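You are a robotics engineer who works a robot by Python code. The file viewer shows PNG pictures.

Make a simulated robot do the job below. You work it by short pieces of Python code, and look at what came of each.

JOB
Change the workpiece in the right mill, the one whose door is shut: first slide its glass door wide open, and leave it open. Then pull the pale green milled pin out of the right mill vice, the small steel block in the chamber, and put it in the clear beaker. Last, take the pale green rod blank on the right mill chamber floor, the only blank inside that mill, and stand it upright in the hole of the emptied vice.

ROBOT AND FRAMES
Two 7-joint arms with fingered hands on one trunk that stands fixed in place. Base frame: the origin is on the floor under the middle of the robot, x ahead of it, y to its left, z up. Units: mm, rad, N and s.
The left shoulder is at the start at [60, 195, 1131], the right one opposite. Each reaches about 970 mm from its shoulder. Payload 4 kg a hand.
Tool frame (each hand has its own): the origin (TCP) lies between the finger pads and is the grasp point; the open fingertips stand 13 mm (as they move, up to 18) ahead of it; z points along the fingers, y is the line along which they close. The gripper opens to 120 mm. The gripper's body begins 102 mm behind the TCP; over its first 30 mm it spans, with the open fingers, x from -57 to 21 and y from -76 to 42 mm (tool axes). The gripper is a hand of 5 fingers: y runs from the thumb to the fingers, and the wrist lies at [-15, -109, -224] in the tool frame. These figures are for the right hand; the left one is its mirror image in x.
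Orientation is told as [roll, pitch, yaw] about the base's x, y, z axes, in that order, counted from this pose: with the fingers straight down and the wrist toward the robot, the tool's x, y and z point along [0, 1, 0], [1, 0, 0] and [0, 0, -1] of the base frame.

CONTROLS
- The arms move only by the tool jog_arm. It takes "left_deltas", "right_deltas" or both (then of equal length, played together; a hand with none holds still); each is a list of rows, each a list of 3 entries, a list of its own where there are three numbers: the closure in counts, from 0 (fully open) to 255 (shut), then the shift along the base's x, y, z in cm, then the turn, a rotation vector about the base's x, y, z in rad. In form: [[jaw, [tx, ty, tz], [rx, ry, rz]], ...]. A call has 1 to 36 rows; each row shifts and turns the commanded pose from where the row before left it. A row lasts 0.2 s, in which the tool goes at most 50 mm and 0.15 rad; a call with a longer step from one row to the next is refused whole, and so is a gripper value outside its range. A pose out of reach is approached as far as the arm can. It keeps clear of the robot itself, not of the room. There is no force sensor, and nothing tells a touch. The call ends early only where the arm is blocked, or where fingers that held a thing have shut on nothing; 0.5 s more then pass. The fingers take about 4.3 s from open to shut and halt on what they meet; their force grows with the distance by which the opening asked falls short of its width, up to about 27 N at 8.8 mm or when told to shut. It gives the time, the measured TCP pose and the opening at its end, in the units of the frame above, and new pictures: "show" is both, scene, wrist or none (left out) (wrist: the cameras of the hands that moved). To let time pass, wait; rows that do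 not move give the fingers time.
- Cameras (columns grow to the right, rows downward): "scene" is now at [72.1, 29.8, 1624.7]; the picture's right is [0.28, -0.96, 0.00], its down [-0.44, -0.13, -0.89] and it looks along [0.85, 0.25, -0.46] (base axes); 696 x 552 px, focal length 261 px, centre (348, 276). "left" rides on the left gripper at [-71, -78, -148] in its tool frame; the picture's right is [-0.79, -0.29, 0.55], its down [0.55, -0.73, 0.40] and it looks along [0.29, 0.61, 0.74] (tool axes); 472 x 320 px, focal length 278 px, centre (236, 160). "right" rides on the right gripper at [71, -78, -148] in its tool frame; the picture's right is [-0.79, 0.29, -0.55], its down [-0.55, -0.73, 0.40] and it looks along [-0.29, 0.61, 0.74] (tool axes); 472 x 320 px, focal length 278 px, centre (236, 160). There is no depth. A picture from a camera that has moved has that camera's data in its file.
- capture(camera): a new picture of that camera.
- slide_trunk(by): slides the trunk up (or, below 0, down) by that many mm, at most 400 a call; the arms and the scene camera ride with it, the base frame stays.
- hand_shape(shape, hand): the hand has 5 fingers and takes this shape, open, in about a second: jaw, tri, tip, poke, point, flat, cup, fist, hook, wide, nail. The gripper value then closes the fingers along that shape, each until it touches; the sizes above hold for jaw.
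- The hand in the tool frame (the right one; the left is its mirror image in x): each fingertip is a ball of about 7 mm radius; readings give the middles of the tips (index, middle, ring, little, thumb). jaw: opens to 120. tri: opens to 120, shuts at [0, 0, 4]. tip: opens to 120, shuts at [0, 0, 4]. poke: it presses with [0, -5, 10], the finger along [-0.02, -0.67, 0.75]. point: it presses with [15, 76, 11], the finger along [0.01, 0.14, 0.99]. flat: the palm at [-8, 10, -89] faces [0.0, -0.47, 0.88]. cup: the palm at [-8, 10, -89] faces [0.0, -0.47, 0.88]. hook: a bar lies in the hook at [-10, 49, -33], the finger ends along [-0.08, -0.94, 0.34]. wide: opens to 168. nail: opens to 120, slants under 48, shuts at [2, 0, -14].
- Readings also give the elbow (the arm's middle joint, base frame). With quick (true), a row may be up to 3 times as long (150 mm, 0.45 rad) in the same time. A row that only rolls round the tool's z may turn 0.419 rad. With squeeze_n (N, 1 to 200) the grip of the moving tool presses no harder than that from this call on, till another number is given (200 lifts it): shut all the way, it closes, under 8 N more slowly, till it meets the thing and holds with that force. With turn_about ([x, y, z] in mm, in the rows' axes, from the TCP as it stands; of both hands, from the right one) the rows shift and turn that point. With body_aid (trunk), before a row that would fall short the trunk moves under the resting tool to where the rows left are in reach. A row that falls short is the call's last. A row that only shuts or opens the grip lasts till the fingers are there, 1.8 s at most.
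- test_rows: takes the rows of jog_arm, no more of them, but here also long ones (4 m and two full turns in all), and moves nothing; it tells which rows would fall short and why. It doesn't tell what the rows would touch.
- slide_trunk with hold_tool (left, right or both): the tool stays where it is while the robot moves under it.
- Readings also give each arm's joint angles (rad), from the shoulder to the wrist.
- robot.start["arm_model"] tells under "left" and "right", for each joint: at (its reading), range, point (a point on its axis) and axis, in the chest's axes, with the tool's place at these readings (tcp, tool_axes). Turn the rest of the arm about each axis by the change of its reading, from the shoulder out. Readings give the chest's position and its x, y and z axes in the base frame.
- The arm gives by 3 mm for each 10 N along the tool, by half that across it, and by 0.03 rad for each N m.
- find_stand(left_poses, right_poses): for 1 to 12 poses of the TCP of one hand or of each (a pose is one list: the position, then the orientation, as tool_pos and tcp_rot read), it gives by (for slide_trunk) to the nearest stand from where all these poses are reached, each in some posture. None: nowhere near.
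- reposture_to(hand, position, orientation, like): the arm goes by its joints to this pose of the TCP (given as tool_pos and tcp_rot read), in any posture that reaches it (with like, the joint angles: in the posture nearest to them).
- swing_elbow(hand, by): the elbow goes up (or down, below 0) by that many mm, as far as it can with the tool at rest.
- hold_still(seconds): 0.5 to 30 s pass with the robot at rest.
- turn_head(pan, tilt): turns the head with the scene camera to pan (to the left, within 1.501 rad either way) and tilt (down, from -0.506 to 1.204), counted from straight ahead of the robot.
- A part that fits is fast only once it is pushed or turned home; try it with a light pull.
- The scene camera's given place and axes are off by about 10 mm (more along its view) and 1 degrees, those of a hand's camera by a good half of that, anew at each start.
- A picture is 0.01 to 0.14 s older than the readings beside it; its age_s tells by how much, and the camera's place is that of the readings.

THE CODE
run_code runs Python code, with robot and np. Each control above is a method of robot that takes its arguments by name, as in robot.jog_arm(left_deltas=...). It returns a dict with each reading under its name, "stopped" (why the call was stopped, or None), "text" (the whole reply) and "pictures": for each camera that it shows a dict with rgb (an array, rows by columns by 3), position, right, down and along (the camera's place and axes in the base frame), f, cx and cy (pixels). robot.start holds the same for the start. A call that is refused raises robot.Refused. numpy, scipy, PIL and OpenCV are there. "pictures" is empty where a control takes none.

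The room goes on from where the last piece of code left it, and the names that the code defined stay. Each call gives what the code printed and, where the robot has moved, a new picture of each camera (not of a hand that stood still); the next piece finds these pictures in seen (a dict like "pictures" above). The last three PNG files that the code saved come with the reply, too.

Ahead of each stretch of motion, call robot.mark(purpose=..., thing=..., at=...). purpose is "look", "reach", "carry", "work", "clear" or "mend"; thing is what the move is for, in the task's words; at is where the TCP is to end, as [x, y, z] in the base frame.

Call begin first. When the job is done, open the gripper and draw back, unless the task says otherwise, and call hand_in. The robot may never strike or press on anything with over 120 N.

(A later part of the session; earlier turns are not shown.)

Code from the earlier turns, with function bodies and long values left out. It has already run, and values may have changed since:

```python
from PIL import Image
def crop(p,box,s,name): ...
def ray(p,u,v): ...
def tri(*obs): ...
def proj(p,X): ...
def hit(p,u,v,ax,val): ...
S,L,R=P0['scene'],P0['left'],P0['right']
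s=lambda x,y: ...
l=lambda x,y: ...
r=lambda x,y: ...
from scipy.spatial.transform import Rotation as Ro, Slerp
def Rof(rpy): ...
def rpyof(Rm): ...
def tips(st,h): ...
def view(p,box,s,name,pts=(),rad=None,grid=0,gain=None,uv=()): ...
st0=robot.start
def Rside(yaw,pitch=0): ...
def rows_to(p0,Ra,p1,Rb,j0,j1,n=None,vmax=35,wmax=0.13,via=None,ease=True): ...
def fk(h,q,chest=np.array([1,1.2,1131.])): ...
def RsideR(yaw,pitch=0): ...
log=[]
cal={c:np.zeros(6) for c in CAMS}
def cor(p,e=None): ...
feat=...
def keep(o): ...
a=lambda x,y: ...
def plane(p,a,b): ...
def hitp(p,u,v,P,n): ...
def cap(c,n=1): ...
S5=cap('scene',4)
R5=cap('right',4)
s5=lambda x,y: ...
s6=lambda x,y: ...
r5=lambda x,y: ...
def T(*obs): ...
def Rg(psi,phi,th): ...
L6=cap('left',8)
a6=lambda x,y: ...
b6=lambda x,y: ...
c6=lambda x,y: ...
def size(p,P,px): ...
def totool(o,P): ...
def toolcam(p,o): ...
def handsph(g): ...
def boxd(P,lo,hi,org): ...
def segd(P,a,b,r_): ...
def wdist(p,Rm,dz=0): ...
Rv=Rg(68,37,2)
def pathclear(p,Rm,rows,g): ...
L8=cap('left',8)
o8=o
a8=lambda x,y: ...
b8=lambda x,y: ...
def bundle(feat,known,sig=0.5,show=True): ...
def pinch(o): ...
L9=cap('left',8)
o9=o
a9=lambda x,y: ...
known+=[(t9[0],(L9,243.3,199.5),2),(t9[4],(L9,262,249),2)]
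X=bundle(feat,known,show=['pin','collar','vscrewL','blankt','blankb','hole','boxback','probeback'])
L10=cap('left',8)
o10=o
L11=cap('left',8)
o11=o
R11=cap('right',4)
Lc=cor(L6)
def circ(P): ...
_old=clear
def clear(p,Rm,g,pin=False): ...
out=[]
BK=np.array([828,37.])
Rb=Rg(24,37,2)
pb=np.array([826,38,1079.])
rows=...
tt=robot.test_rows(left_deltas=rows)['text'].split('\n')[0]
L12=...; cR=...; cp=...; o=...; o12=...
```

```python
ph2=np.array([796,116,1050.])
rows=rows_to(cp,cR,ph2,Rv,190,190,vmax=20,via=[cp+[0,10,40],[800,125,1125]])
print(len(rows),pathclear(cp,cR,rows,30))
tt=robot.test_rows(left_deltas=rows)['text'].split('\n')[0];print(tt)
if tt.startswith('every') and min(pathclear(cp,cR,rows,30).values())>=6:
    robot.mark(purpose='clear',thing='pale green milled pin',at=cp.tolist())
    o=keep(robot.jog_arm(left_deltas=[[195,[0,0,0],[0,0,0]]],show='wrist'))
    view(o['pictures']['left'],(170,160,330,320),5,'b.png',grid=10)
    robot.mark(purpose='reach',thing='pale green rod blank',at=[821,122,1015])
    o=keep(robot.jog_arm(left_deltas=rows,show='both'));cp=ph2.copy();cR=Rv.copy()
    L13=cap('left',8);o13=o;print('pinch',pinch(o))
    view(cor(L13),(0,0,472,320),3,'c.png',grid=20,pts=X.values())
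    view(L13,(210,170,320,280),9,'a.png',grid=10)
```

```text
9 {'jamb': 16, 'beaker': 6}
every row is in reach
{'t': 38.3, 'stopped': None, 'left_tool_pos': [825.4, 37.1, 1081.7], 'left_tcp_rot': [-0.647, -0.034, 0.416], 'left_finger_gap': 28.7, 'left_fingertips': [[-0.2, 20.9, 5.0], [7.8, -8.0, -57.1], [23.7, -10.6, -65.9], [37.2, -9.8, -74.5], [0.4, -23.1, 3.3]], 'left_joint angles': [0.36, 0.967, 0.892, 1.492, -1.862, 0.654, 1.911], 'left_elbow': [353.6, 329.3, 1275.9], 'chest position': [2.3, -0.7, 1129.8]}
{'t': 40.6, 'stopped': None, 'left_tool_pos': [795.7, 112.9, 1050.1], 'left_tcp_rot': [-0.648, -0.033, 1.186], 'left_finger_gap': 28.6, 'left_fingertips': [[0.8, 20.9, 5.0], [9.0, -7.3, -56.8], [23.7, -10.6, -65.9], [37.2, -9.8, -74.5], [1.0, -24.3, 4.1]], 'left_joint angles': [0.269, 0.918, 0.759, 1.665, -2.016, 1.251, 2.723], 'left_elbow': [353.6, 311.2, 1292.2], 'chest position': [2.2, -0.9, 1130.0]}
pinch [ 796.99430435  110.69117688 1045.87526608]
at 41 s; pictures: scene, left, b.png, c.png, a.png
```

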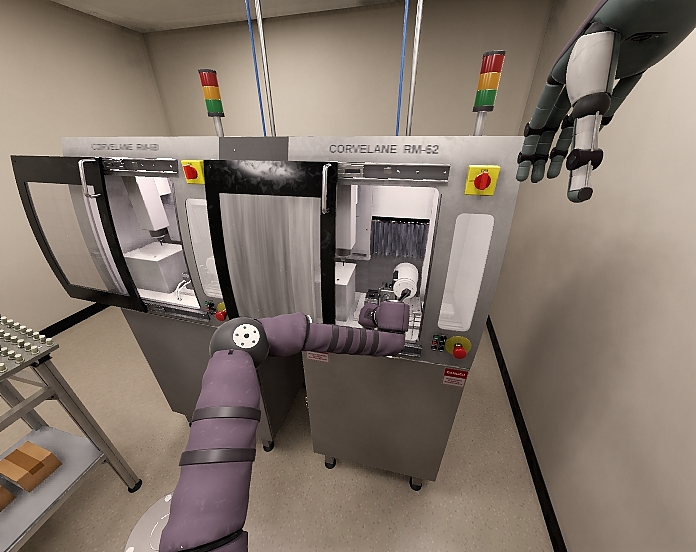

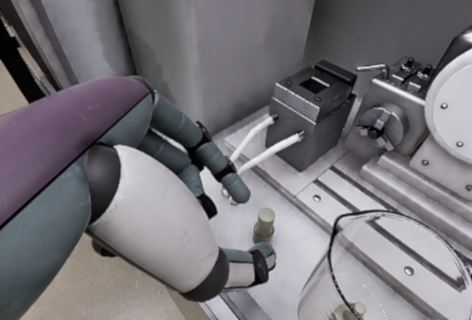

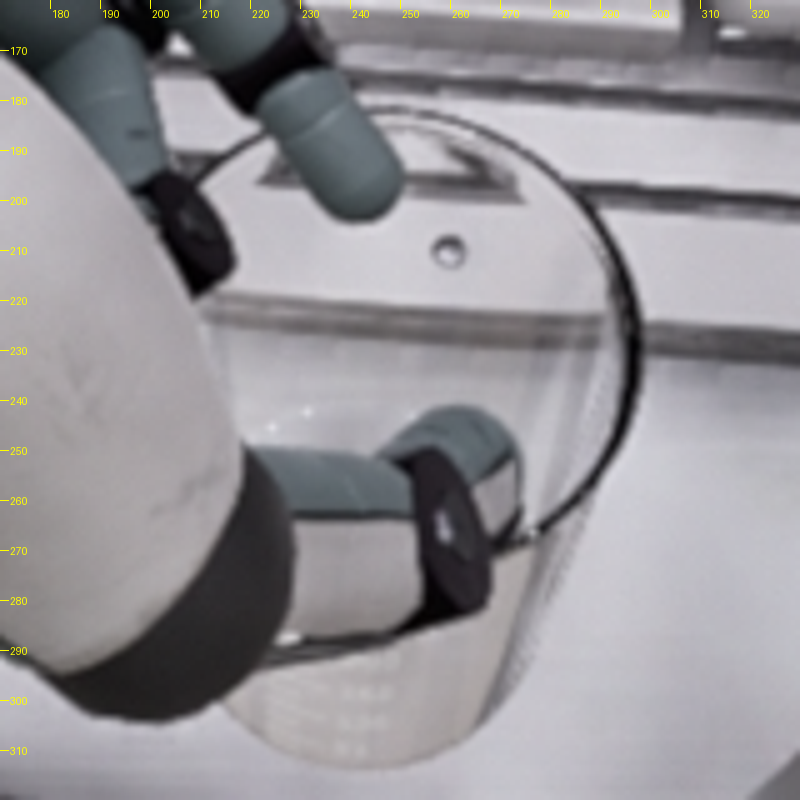

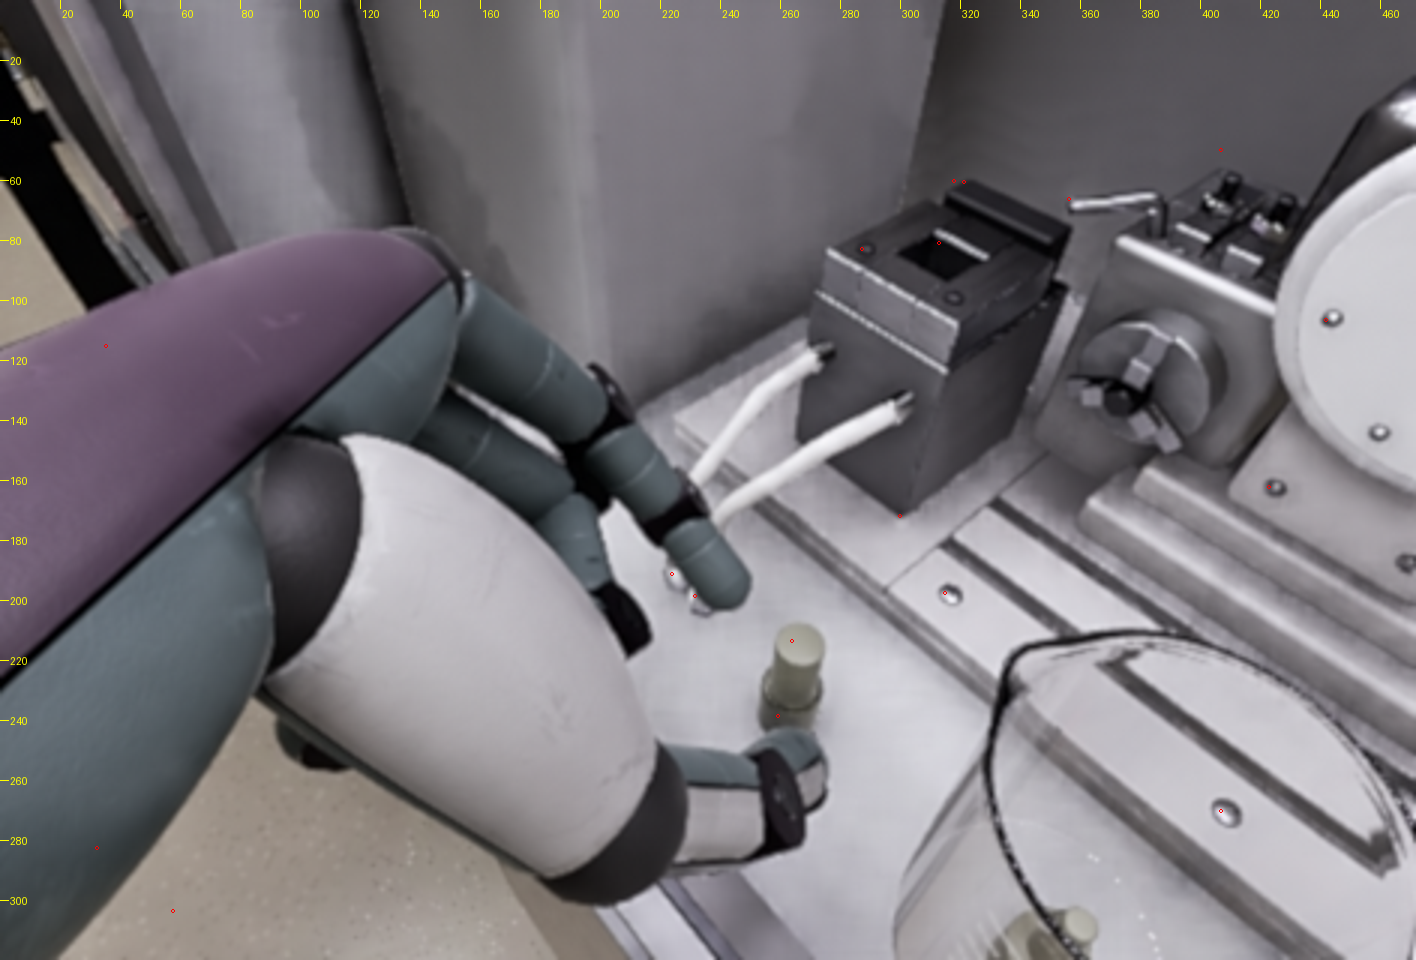

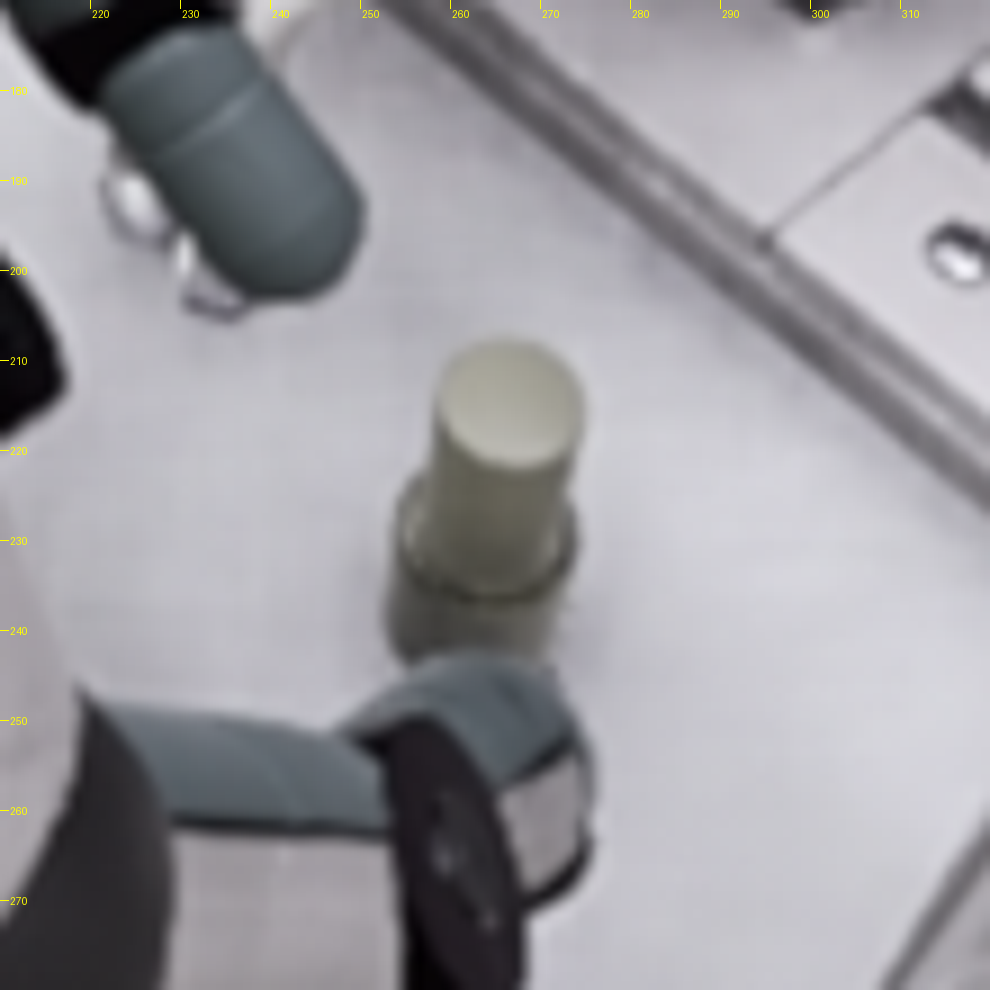

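```python
pp=[];MM=[]
for q in [st0]+log:
    if 'left' in q['pictures']:
        p=q['pictures']['left'];Rm=Rof(q['left_tcp_rot']);pp.append(totool(q,p['position']));MM.append(Rm.T@np.array([p['right'],p['down'],p['along']]).T)
print(np.mean(pp,0),np.std(pp,0));Mt=Ro.from_matrix(MM).mean().as_matrix();print(Mt.T,(Ro.from_matrix(MM)*Ro.from_matrix(Mt).inv()).as_rotvec().std(0))
TC=dict(position=np.array([-71,-78,-148.]),right=Mt[:,0],down=Mt[:,1],along=Mt[:,2],f=L['f'],cx=236.,cy=160.,cam='left')
ft=lambda o,i:np.array(o['left_fingertips'][i])
known=known[:6]+[(ft(o8,0),(TC,240.8,194.5),1.5),(ft(o8,4),(TC,262.5,254),1.5),(ft(o9,0),(TC,243.3,199.5),1.5),(ft(o9,4),(TC,262,249),1.5),(ft(o13,0),(TC,241,194.3),1.5),(ft(o13,4),(TC,263.5,254),1.5)]
a13=lambda x,y:(L13,210+x/9,170+y/9)
b13=lambda x,y:(L13,x/3,y/3)
b12=lambda x,y:(L12,x/3,y/3)
a11=lambda x,y:(L11,190+x/8,180+y/8)
a10=lambda x,y:(L10,200+x/9,170+y/9)
feat.pop('probeback')
feat['blankt'].append(a13(511,402));feat['blankb'].append(a13(472,612))
feat['blanks']=[a13(487,529),b6(285,362)]
for n,ob in {'screw1':[b13(950,594)],'screw2':[b13(1226,812),b12(779,631)],'d3':[b13(1332,318),b12(641,275)],'d5':[b13(1275,488),b12(683,395)],'d1':[b12(661,185)],'d2':[b12(768,160)],'d4':[b12(806,317)],
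 'vscrewL':[b13(866,249),a10(161,550)],'stylus':[b13(1072,206),a10(922,461),a11(813,563)],'barL':[a10(622,128),a11(594,270),b13(967,179)],'vicefoot':[b13(905,518)]}.items(): feat[n]+=ob
feat['vscrewR']=[a6(616,494),a11(454,867),b13(953,297)]
feat['hFL']=[a8(393,913),b13(898,254)]
feat['hFR']=[a8(517,1037),b13(950,281),a11(450,772)]
feat['hBR']=[a8(641,927),b13(989,258),a9(622,560),a10(632,582)]
X=bundle(feat,known,show=['pin','collar','vscrewL','vscrewR','blankt','blanks','blankb','hFL','hFR','hBR','screw1','screw2'])
Lc=cor(L13,cal['left']+L13['e'])
print('blank top',size(Lc,X['blankt'],148/9),'foot',size(Lc,X['blanks'],182/9))
def toolpose(p):
    q=cor(p,cal['left']+p['e']);t=cor(TC)
    Rm=np.array([q['right'],q['down'],q['along']]).T@np.array([t['right'],t['down'],t['along']])
    return q['position']-Rm@t['position'],Rm
for p,oo in ((L8,o8),(L9,o9),(L10,o10),(L11,o11),(L12,o12),(L13,o13)):
    a,b=toolpose(p);print(a.round(1),rpyof(b).round(3),oo['left_tool_pos'])
a,b=toolpose(L10);print('pin top in tool',(X['pin']-a)@b, 'axis at pinch',(np.array([*(X['pin'][:2]+X['collar'][:2])/2,1087])-a)@b)
print('cmd',cp)
```

```text
[ -71.39609024  -77.95664863 -147.73675681] [0.92115115 0.98702048 0.8722174 ]
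[[-0.78494235 -0.2914978   0.54671249]
 [ 0.5497795  -0.73456579  0.39768783]
 [ 0.28567116  0.61273333  0.73685131]] [0.00113399 0.00145164 0.00113042]
scene [-0.0152  0.0076  0.0062] [-3.7  6.9 -4. ] sd [0.0032 0.0031 0.0032] [2.2 2.  1.6]
left [ 0.0001 -0.0045  0.0016] [-4.5  2.5  0.1] sd [0.0021 0.0021 0.0027] [0.6 0.7 1.5]
right [-0.0012  0.0051  0.0042] [ 3.2  0.4 -6.9] sd [0.0034 0.0039 0.0035] [3.  2.5 2.4]
pin [ 922.6  173.  1094. ] sd [1.3 1.1 2.5] [0.3, 0.2, 0.2, 0.1]
blankb [824.5 121.5 978.6] sd [1.6 1.  3.1] [0.3, 0.2, 0.4, 1.0, 0.2]
blankt [ 825.   122.2 1016.9] sd [1.6 1.1 3.1] [0.4, 0.7, 0.7, 0.3, 0.2]
collar [ 922.1  172.3 1075. ] sd [1.3 1.  2.4] [0.2, 0.5, 0.8, 0.2, 0.1, 0.1]
screw1 [886.4 115.3 992.4] sd [2.5 1.1 3.8] [0.1, 0.1, 0.6, 0.0]
screw2 [890.3  26.  991.8] sd [3.1 0.8 4.6] [0.2, 0.2, 0.2, 0.0, 0.2]
vscrewL [ 906.4  187.8 1071.1] sd [0.9 0.9 1.8] [0.2, 0.2, 0.0, 0.3, 0.2]
blanks [823.8 121.2 996.6] sd [2.5 1.7 5.5] [0.3, 0.6]
vscrewR [ 907.5  155.7 1071.8] sd [1.1 0.8 1.8] [0.4, 0.3, 0.3]
hFL [ 913.   181.2 1070.4] sd [1.2 1.  1.9] [0.1, 0.1]
hFR [ 913.2  162.4 1071.2] sd [1.  0.8 1.9] [0.3, 0.7, 0.2]
hBR [ 933.2  163.4 1070.3] sd [1.1 0.8 1.9] [1.0, 0.3, 0.4, 0.1]
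known [[-0.0, 0.4], [-0.1, -0.4], [-0.3, -0.2], [-1.0, 0.2], [-0.6, -0.5], [-0.1, -1.1], [0.5, -0.0], [0.0, 0.5], [-0.9, -1.9], [-0.6, -0.4], [0.6, 1.9], [-0.1, 3.7]]
blank top 12.657339229577143 foot 16.393887500637437
[ 892.5  163.  1123.7] [-0.644 -0.036  1.183] [891.6, 163.4, 1123.9]
[ 920.4  172.1 1089.5] [-0.646 -0.038  1.181] [918.7, 171.3, 1088.7]
[ 920.7  173.7 1089.7] [-0.645 -0.038  1.182] [919.5, 174.6, 1089.5]
[ 920.3  173.4 1133.3] [-0.645 -0.037  1.183] [920.0, 174.0, 1131.3]
[ 825.2   36.9 1080.8] [-0.648 -0.034  0.418] [825.2, 37.0, 1081.7]
[ 796.1  113.7 1051. ] [-0.647 -0.033  1.185] [795.7, 112.9, 1050.1]
pin top in tool [-4.21077275  0.27106056 -2.24434875] axis at pinch [ 0.06316848 -0.41522089  3.2803876 ]
cmd [ 796.  116. 1050.]
at 41 s; pictures: none, as the robot has not moved
```

```python
tgt=np.array([824.8,121.9,1009.5])
pg=tgt-Rv@[0,-0.8,3.2]-[0,-2.2,0.8]
rows=rows_to(cp,cR,pg,Rv,190,198,vmax=12,via=[pg+[-2,0,25]])
print(pg,len(rows),pathclear(cp,cR,rows,30));tt=robot.test_rows(left_deltas=rows)['text'].split('\n')[0];print(tt)
if tt.startswith('every'):
    o=keep(robot.jog_arm(left_deltas=rows,show='wrist'));cp=pg.copy()
    L14=cap('left',8);o14=o;print('pinch',pinch(o))
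    view(cor(L14),(200,170,310,280),9,'a.png',pts=[X['blankt'],X['blankb'],X['screw1'],pinch(o)],grid=10)
    view(cor(L14),(0,0,472,320),3,'c.png',grid=20,pts=X.values())
```

```text
[ 823.28051328  125.4800198  1011.28199641] 6 {'beaker': 24, 'hose': 5, 'sill': 12}
every row is in reach
{'t': 42.1, 'stopped': None, 'left_tool_pos': [823.6, 122.9, 1012.9], 'left_tcp_rot': [-0.644, -0.031, 1.183], 'left_finger_gap': 25.7, 'left_fingertips': [[0.0, 20.7, 4.8], [9.0, -7.3, -56.8], [23.7, -10.6, -65.9], [37.2, -9.8, -74.5], [0.0, -21.6, 4.4]], 'left_joint angles': [0.258, 1.007, 0.702, 1.564, -2.068, 1.194, 2.717], 'left_elbow': [368.2, 302.4, 1266.9], 'chest position': [2.3, -0.8, 1130.0]}
pinch [ 826.02978523  121.5447814  1009.20919707]
at 42 s; pictures: scene, left, a.png, c.png
```

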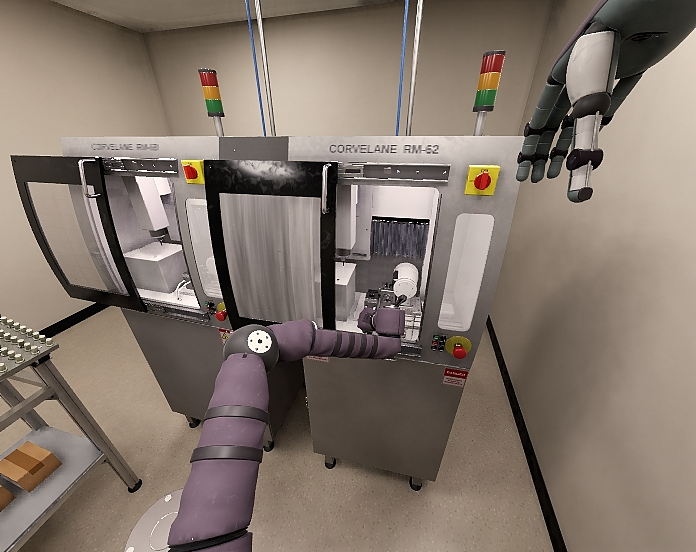

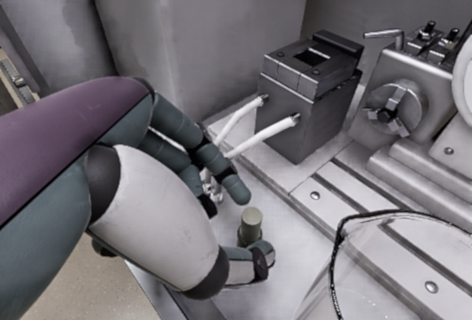

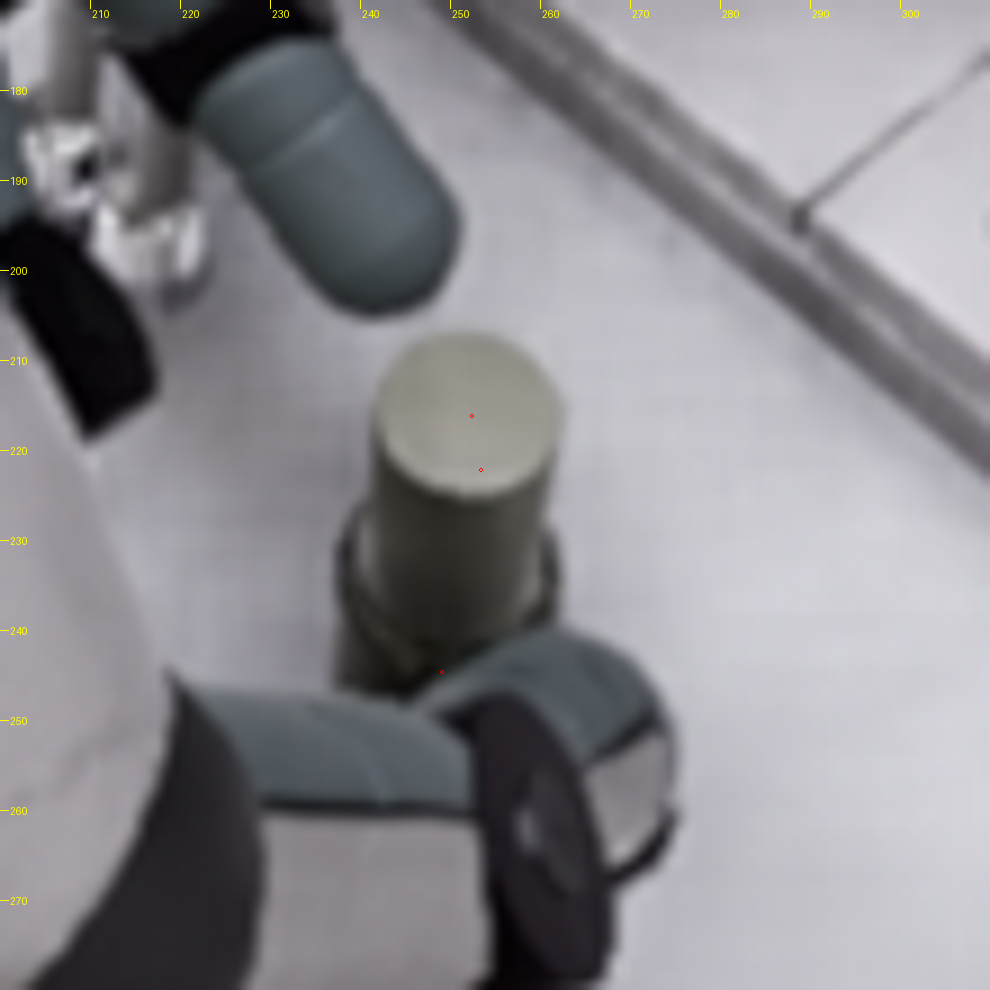

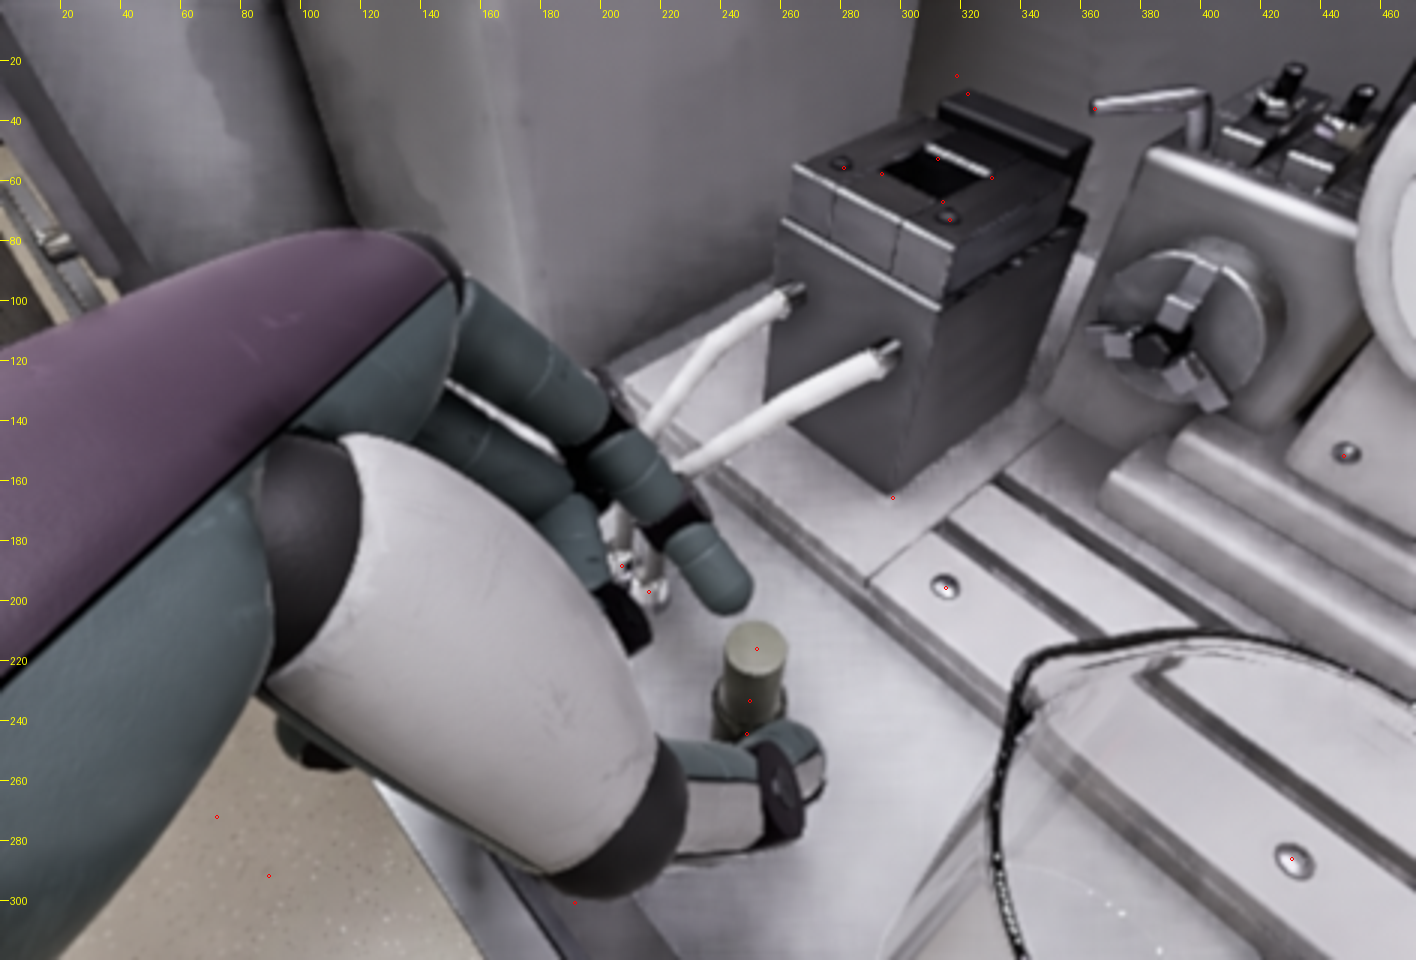

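```python
o=keep(robot.jog_arm(left_deltas=[[255,[0,0,0],[0,0,0]]],squeeze_n=7.5,show='wrist'))
L15=cap('left',8);o15=o;print('pinch',pinch(o))
view(L15,(200,170,310,280),9,'a.png',grid=10,gain=0.8)
```

```text
{'t': 43.7, 'stopped': None, 'left_tool_pos': [823.5, 123.8, 1012.7], 'left_tcp_rot': [-0.644, -0.031, 1.183], 'left_finger_gap': 10.7, 'left_fingertips': [[-1.3, 11.5, 3.8], [8.1, -7.2, -65.9], [24.0, -8.9, -74.1], [37.5, -8.5, -80.2], [0.2, -11.6, 4.2]], 'left_joint angles': [0.258, 1.009, 0.7, 1.564, -2.07, 1.194, 2.719], 'left_elbow': [367.9, 304.4, 1265.0], 'chest position': [2.3, -0.8, 1130.0]}
pinch [ 826.14516347  122.76155934 1009.8312457 ]
at 44 s; pictures: scene, left, a.png
```

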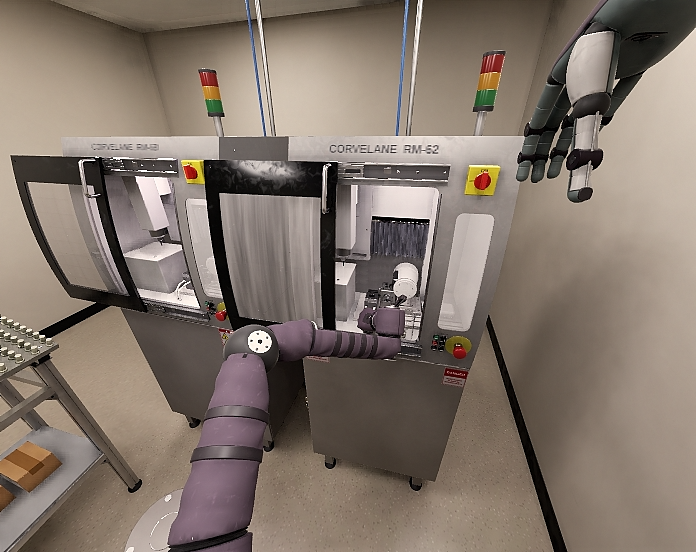

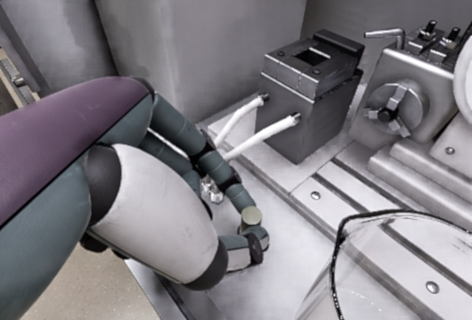

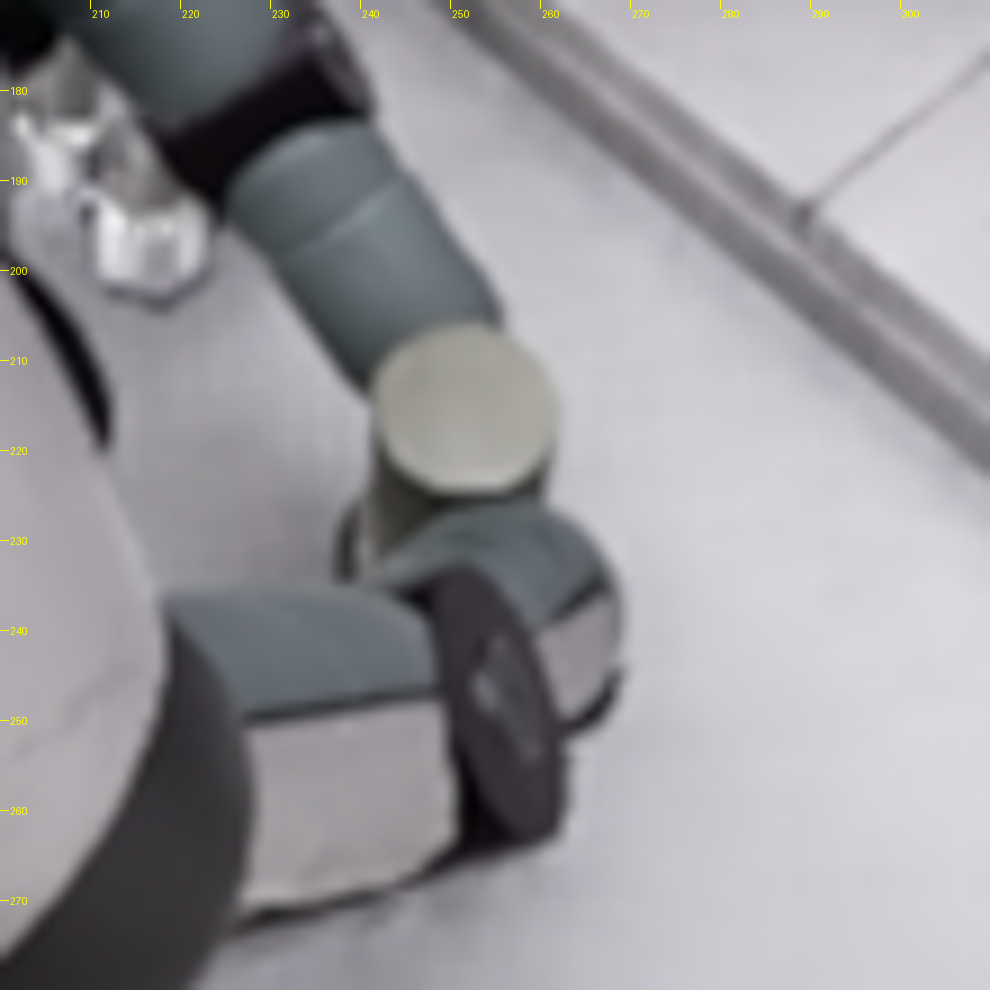

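```python
a14=lambda x,y:(L14,200+x/9,170+y/9)
b14=lambda x,y:(L14,x/3,y/3)
for n,ob in {'blankt':[a14(469,413)],'blanks':[a14(448,570)],'screw1':[b14(945,586)],'screw2':[b14(1294,861)],'d5':[b14(1346,452)],'vscrewL':[b14(842,163)],'vscrewR':[b14(948,215)],'hFL':[b14(878,170)],'hFR':[b14(943,201)],'hBR':[b14(991,175)],'stylus':[b14(1094,106)],'vicefoot':[b14(893,496)]}.items(): feat[n]+=ob
feat['hBL']=[b13(936,230),b14(927,146)]
X=bundle(feat,known,show=['pin','collar','vscrewL','vscrewR','blankt','blanks','blankb','hFL','hFR','hBR','hBL'])
a,b=toolpose(L14)
bt=(X['blankt']-a)@b;bb=(np.array([*X['blankt'][:2],X['blankb'][2]])-a)@b;print('tool pose',a,rpyof(b),'blank top/bottom in tool',bt,bb)
zt=(X['vscrewL'][2]+X['vscrewR'][2])/2
C=lambda p:cor(p,cal['left']+p['e'])
for p,cs in ((L8,[a8(393,913),a8(641,927)]),(L13,[b13(898,254),b13(989,258),b13(950,281),b13(936,230)]),(L14,[b14(878,170),b14(991,175),b14(943,201),b14(927,146)])):
    print(np.mean([hit(C(p),u,v,2,zt) for _,u,v in cs],0))
HC=np.array([922.4,172.3,zt])
ph3=HC+[0,0,5]-Rv@bb-[0,-1.7,1.8]
r1=[[255,[0,0,z/10],[0,0,0]] for z in (5,10,15)]
rows=r1+rows_to(cp+[0,0,30],cR,ph3,Rv,255,255,vmax=20,via=[[cp[0],cp[1],1120],[ph3[0]-45,ph3[1]-20,1135],ph3+[-4,-2,14]],ease=False)
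P=cp+np.cumsum([r_[1] for r_ in rows],0)*10;print((P+Rv@bb).round())
print(ph3,pathclear(cp,cR,rows,12));tt=robot.test_rows(left_deltas=rows)['text'].split('\n')[0];print(tt)
if tt.startswith('every'):
    robot.mark(purpose='carry',thing='pale green rod blank',at=(ph3-[0,0,22]).round().tolist())
    o=keep(robot.jog_arm(left_deltas=rows,show='wrist'));cp=ph3.copy()
    L16=cap('left',8);o16=o;print('pinch',pinch(o))
    view(L16,(200,180,310,300),9,'a.png',grid=10,gain=0.8)
    view(cor(L16),(0,0,472,320),3,'c.png',grid=20,pts=X.values())
```

```text
scene [-0.0148  0.0078  0.0066] [-3.8  6.9 -3.9] sd [0.0032 0.0031 0.0032] [2.2 2.  1.6]
left [ 0.0001 -0.0049  0.0024] [-4.4  2.4 -0.1] sd [0.002  0.0021 0.0025] [0.6 0.7 1.5]
right [-0.0014  0.005   0.0048] [ 3.1  0.3 -6.9] sd [0.0034 0.0039 0.0035] [2.9 2.5 2.4]
pin [ 922.3  172.8 1094.5] sd [1.3 1.1 2.4] [0.3, 0.2, 0.2, 0.2]
blankb [824.3 121.5 979. ] sd [1.6 1.  3.1] [0.2, 0.2, 0.4, 1.0, 0.2]
blankt [ 825.   122.2 1017.1] sd [1.3 1.1 2.8] [0.5, 0.7, 0.8, 0.3, 0.1, 0.1]
collar [ 921.8  172.1 1075.5] sd [1.2 1.  2.4] [0.3, 0.5, 0.8, 0.2, 0.1, 0.0]
vscrewL [ 906.   187.5 1072. ] sd [0.9 0.8 1.7] [0.2, 0.2, 0.1, 0.3, 0.3, 0.4]
blanks [823.9 121.3 996.6] sd [1.9 1.5 4.4] [0.2, 0.7, 0.1]
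vscrewR [ 907.   155.6 1072.6] sd [1.  0.8 1.7] [0.3, 0.4, 0.3, 0.3]
hFL [ 912.5  181.2 1071. ] sd [1.1 0.9 1.7] [0.2, 0.3, 0.5]
hFR [ 913.1  162.2 1071.4] sd [1.  0.8 1.7] [0.5, 0.5, 0.4, 0.4]
hBR [ 932.8  163.3 1070.9] sd [1.  0.8 1.7] [1.0, 0.3, 0.4, 0.1, 0.0]
hBL [ 933.7  184.  1069.8] sd [5.3 3.7 3.6] [0.1, 0.1]
known [[-0.0, 0.5], [-0.1, -0.3], [-0.3, -0.1], [-1.0, 0.1], [-0.6, -0.6], [-0.0, -1.2], [0.5, 0.0], [0.0, 0.4], [-0.9, -1.9], [-0.7, -0.5], [0.6, 1.9], [-0.1, 3.6]]
tool pose [ 822.98978097  123.21363629 1012.98611597] [-0.64534313 -0.03299088  1.18308609] blank top/bottom in tool [-4.2641594  -0.04294689 -1.94894897] [18.6367873  -1.29852312 28.46959727]
[ 921.6  171.9 1072.3]
[ 921.1    171.125 1072.3  ]
[ 920.25  170.85 1072.3 ]
[[ 825.  125.  982.]
 [ 825.  125.  992.]
 [ 825.  125. 1007.]
 [ 827.  125. 1027.]
 [ 830.  127. 1043.]
 [ 836.  130. 1056.]
 [ 843.  134. 1067.]
 [ 851.  139. 1075.]
 [ 860.  143. 1081.]
 [ 869.  148. 1085.]
 [ 879.  153. 1088.]
 [ 888.  158. 1089.]
 [ 897.  162. 1089.]
 [ 905.  166. 1087.]
 [ 911.  169. 1085.]
 [ 917.  171. 1082.]
 [ 920.  173. 1079.]
 [ 922.  174. 1076.]]
[ 920.35661892  174.94723709 1109.49044312] {'sill': 17, 'hose': 13, 'box': 16, 'vice': 28}
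every row is in reach
{'t': 47.8, 'stopped': None, 'left_tool_pos': [920.6, 173.9, 1111.5], 'left_tcp_rot': [-0.644, -0.031, 1.183], 'left_finger_gap': 10.7, 'left_fingertips': [[-1.3, 11.5, 3.8], [7.8, -5.3, -70.0], [24.5, -5.6, -78.0], [37.9, -6.8, -84.3], [0.2, -11.6, 4.2]], 'left_joint angles': [0.091, 1.129, 0.71, 0.902, -1.85, 1.103, 2.196], 'left_elbow': [392.4, 244.3, 1244.9], 'chest position': [2.5, -0.8, 1129.7]}
pinch [ 923.24516347  172.86155934 1108.6312457 ]
at 48 s; pictures: scene, left, a.png, c.png
```

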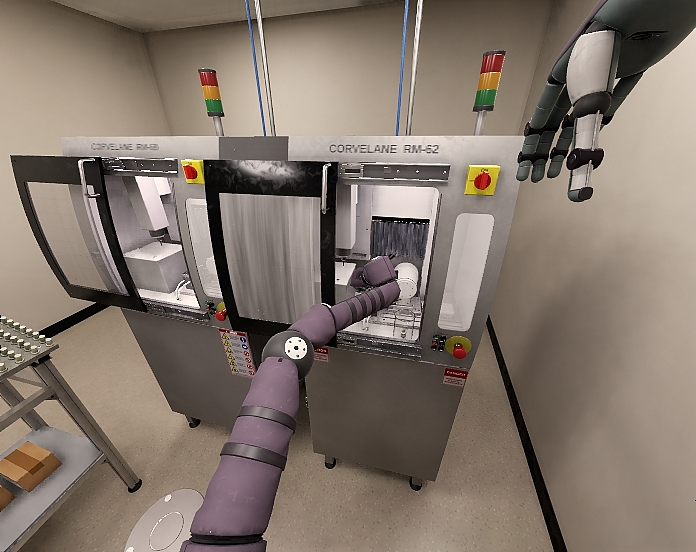

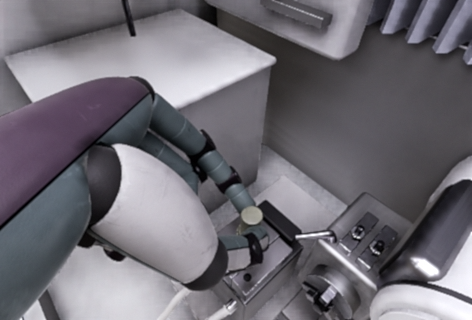

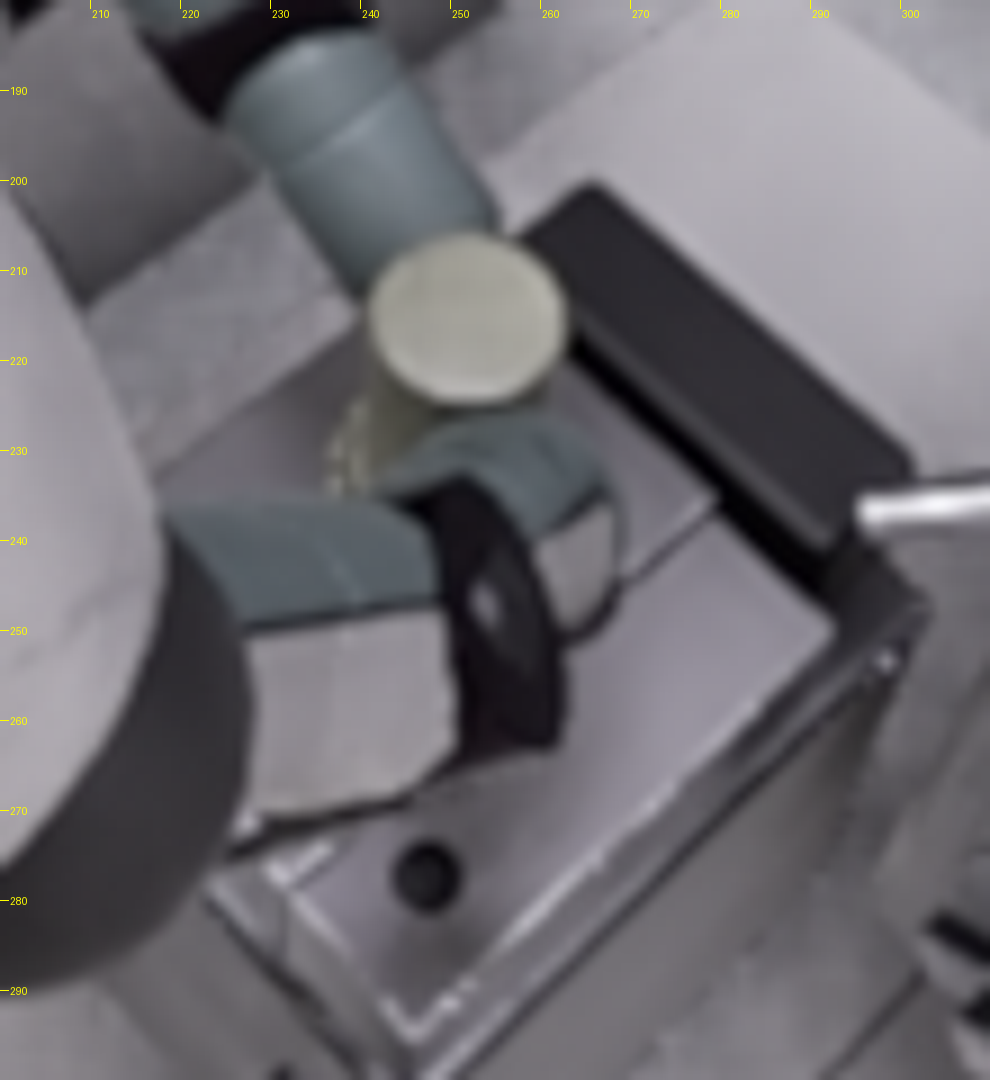

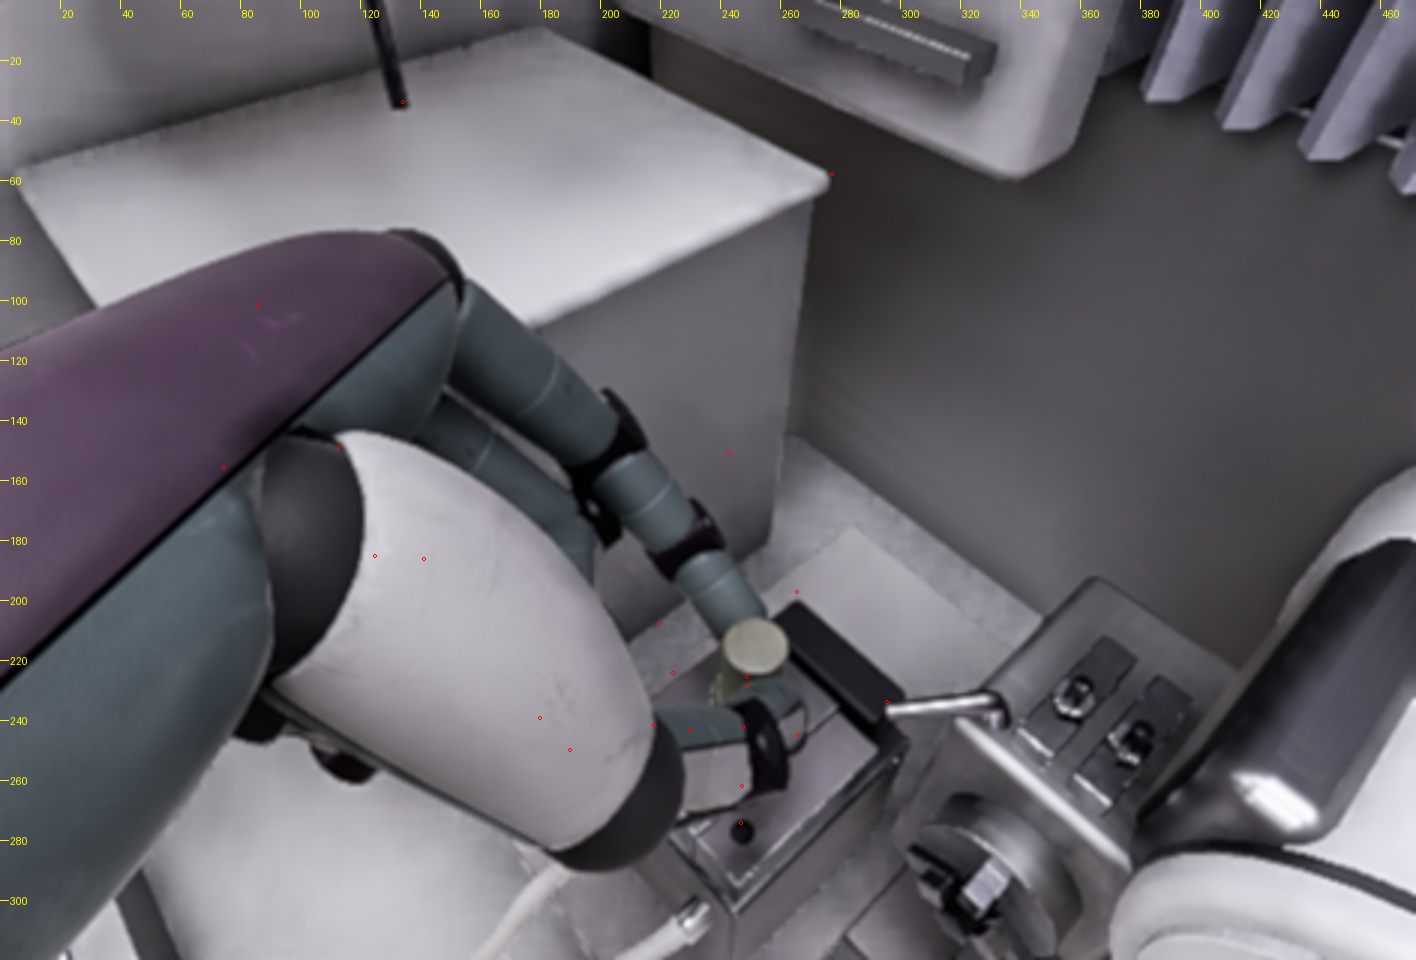

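```python
a16=lambda x,y:(L16,200+x/9,180+y/9)
b16=lambda x,y:(L16,x/3,y/3)
for n,ob in {'vscrewR':[a16(428,878)],'barL':[a16(594,176)],'stylus':[a16(860,511)],'cutter':[b16(401,107)],'boxback':[b16(833,177)]}.items(): feat[n]+=ob
feat['vBR']=[a16(838,630),a8(838,940),a9(881,580),a10(890,605),a11(793,658)]
feat['vseam']=[a16(720,497),a8(739,836),a9(750,446),a10(760,469),a11(696,547)]
X=bundle(feat,known,show=['pin','collar','vscrewL','vscrewR','blankt','blankb','hFL','hFR','hBR','vBR','vseam'])
a,b=toolpose(L14);bt=(X['blankt']-a)@b;bb=(np.array([*X['blankt'][:2],X['blankb'][2]])-a)@b;bb2=(X['blankb']-a)@b
a,b=toolpose(L16);print('pose',a,rpyof(b),'top',a+b@bt,'bottom',a+b@bb,a+b@bb2)
zt=np.mean([X[k][2] for k in('vscrewL','vscrewR','vBR','vseam')])
print('hole',(X['hFL']+X['hBR'])/2,np.mean([hit(C(L8),u,v,2,zt) for _,u,v in [a8(393,913),a8(641,927)]],0))
ims=[]
for p in (L14,L15,L16):
    A=np.asarray(p['rgb'])[200:250,228:272];ch=(A[...,1]-A[...,2])
    im=np.r_[A,np.repeat(((ch+12)*7).clip(0,255)[...,None],3,2)]
    ims.append(im)
    print([ (v,ch[v-200,6:16].round().astype(int).tolist()) for v in (222,231)])
    print('   lum',[ (v,A[v-200,6:16,1].round().astype(int).tolist()) for v in (222,231)])
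im=Image.fromarray(np.concatenate(ims,1).astype(np.uint8));im.resize((im.width*9,im.height*9),Image.BICUBIC).save('a.png')
```

```text
scene [-0.0148  0.008   0.0067] [-3.9  6.9 -3.8] sd [0.0032 0.0031 0.0032] [2.2 2.  1.6]
left [ 0.0003 -0.0045  0.0028] [-4.5  2.4 -0.1] sd [0.002  0.0021 0.0025] [0.6 0.7 1.5]
right [-0.0017  0.0051  0.0049] [ 3.1  0.1 -6.8] sd [0.0034 0.0039 0.0035] [2.9 2.5 2.4]
pin [ 921.9  172.5 1094.8] sd [1.3 1.1 2.4] [0.3, 0.2, 0.2, 0.1]
blankb [824.3 121.4 979.2] sd [1.6 1.  3.1] [0.2, 0.2, 0.4, 1.1, 0.2]
blankt [ 824.9  122.  1017.4] sd [1.3 1.1 2.7] [0.4, 0.7, 0.8, 0.3, 0.1, 0.1]
collar [ 921.5  171.8 1075.8] sd [1.2 1.  2.4] [0.3, 0.5, 0.8, 0.2, 0.1, 0.0]
vscrewL [ 905.8  187.3 1072.2] sd [0.9 0.8 1.7] [0.2, 0.2, 0.1, 0.3, 0.3, 0.4]
vscrewR [ 906.8  155.2 1072.9] sd [0.9 0.8 1.6] [0.4, 0.2, 0.4, 0.4, 0.4]
hFL [ 912.3  180.9 1071.2] sd [1.  0.9 1.7] [0.1, 0.4, 0.5]
hFR [ 912.9  161.9 1071.6] sd [1.  0.8 1.7] [0.5, 0.6, 0.5, 0.5]
hBR [ 932.6  163.1 1071.1] sd [1.  0.8 1.7] [1.1, 0.3, 0.3, 0.1, 0.0]
vBR [ 946.2  149.1 1072.4] sd [2.3 1.2 4.4] [0.0, 0.1, 0.4, 0.2, 0.1]
vseam [ 946.4  163.2 1073.4] sd [2.4 1.5 4.7] [0.2, 0.6, 0.1, 0.4, 0.2]
known [[-0.1, 0.5], [-0.2, -0.3], [-0.4, -0.1], [-1.0, 0.1], [-0.6, -0.6], [0.1, -1.2], [0.5, 0.1], [0.1, 0.4], [-0.9, -1.9], [-0.6, -0.5], [0.5, 1.9], [-0.0, 3.6]]
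pose [ 920.44504063  172.9932264  1110.89032261] [-0.64534806 -0.03371287  1.18338762] top [ 922.38093302  171.92652824 1115.16616635] bottom [ 922.39100028  171.95564158 1076.98965394] [ 921.7818029   171.28841792 1076.98907093]
hole [ 922.42767171  171.98237525 1071.17282437] [ 921.3  171.5 1072.7]
[(222, [-7, -8, -7, -7, -7, -6, -4, -1, 3, 5]), (231, [-7, -7, -6, -4, -2, 0, 0, 1, 3, 4])]
   lum [(222, [126, 126, 125, 122, 120, 125, 121, 85, 56, 51]), (231, [134, 136, 130, 78, 42, 70, 105, 88, 65, 55])]
[(222, [-7, -7, -7, -7, -8, -7, -5, -1, 2, 5]), (231, [-4, -4, -3, -2, 0, 0, 0, 1, 1, 0])]
   lum [(222, [133, 136, 139, 138, 141, 145, 130, 80, 43, 38]), (231, [102, 103, 95, 57, 34, 67, 104, 84, 63, 72])]
[(222, [-4, -4, -4, -3, -3, -2, 0, 3, 5, 5]), (231, [-6, -3, 0, 4, 6, 7, 7, 6, 5, 3])]
   lum [(222, [51, 52, 52, 53, 52, 54, 58, 62, 58, 54]), (231, [67, 66, 72, 77, 76, 96, 86, 69, 68, 70])]
at 48 s; pictures: a.png
```

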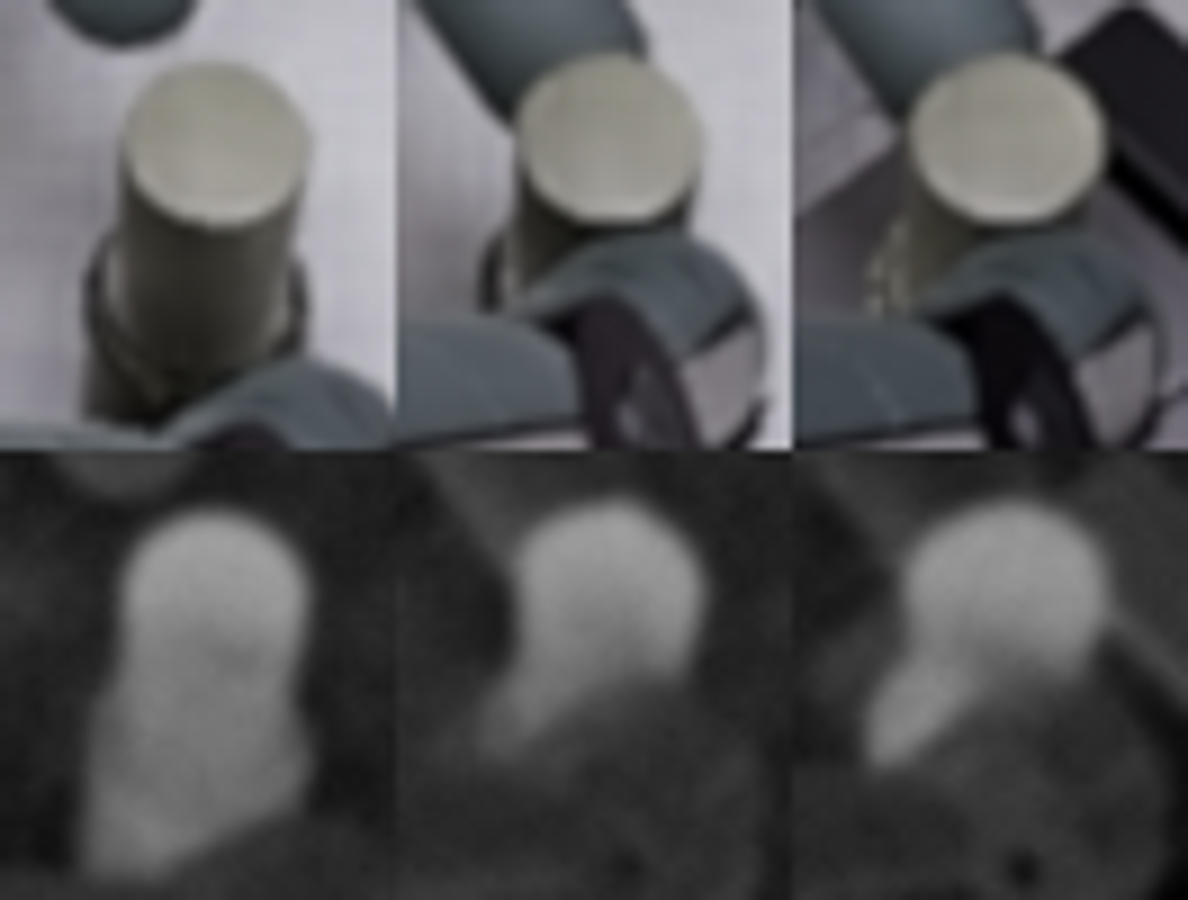

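```python
D=np.array([[0.4,-0.7,-2],[0,0,-3],[0,0,-3],[0,0,-3]])
o=keep(robot.jog_arm(left_deltas=[[255,(d/10).tolist(),[0,0,0]] for d in D],show='wrist'));cp=cp+D.sum(0)
L17=cap('left',8);o17=o;print('pinch',pinch(o),'lag',np.array(o['left_tool_pos'])-cp)
view(L17,(200,180,310,300),9,'a.png',grid=10,gain=0.8)
```

```text
{'t': 48.9, 'stopped': None, 'left_tool_pos': [919.5, 172.5, 1106.6], 'left_tcp_rot': [-0.653, -0.037, 1.186], 'left_finger_gap': 11.4, 'left_fingertips': [[-1.2, 10.5, 3.8], [7.8, -5.3, -70.0], [24.5, -5.6, -78.0], [37.9, -6.8, -84.3], [-0.9, -12.0, 3.8]], 'left_joint angles': [0.106, 1.14, 0.735, 0.915, -1.885, 1.105, 2.213], 'left_elbow': [392.3, 245.5, 1243.5], 'chest position': [0.5, 0.3, 1130.4]}
pinch [ 922.16465327  170.70723466 1104.19363025] lag [-1.25661892 -1.74723709  8.10955688]
at 49 s; pictures: scene, left, a.png
```

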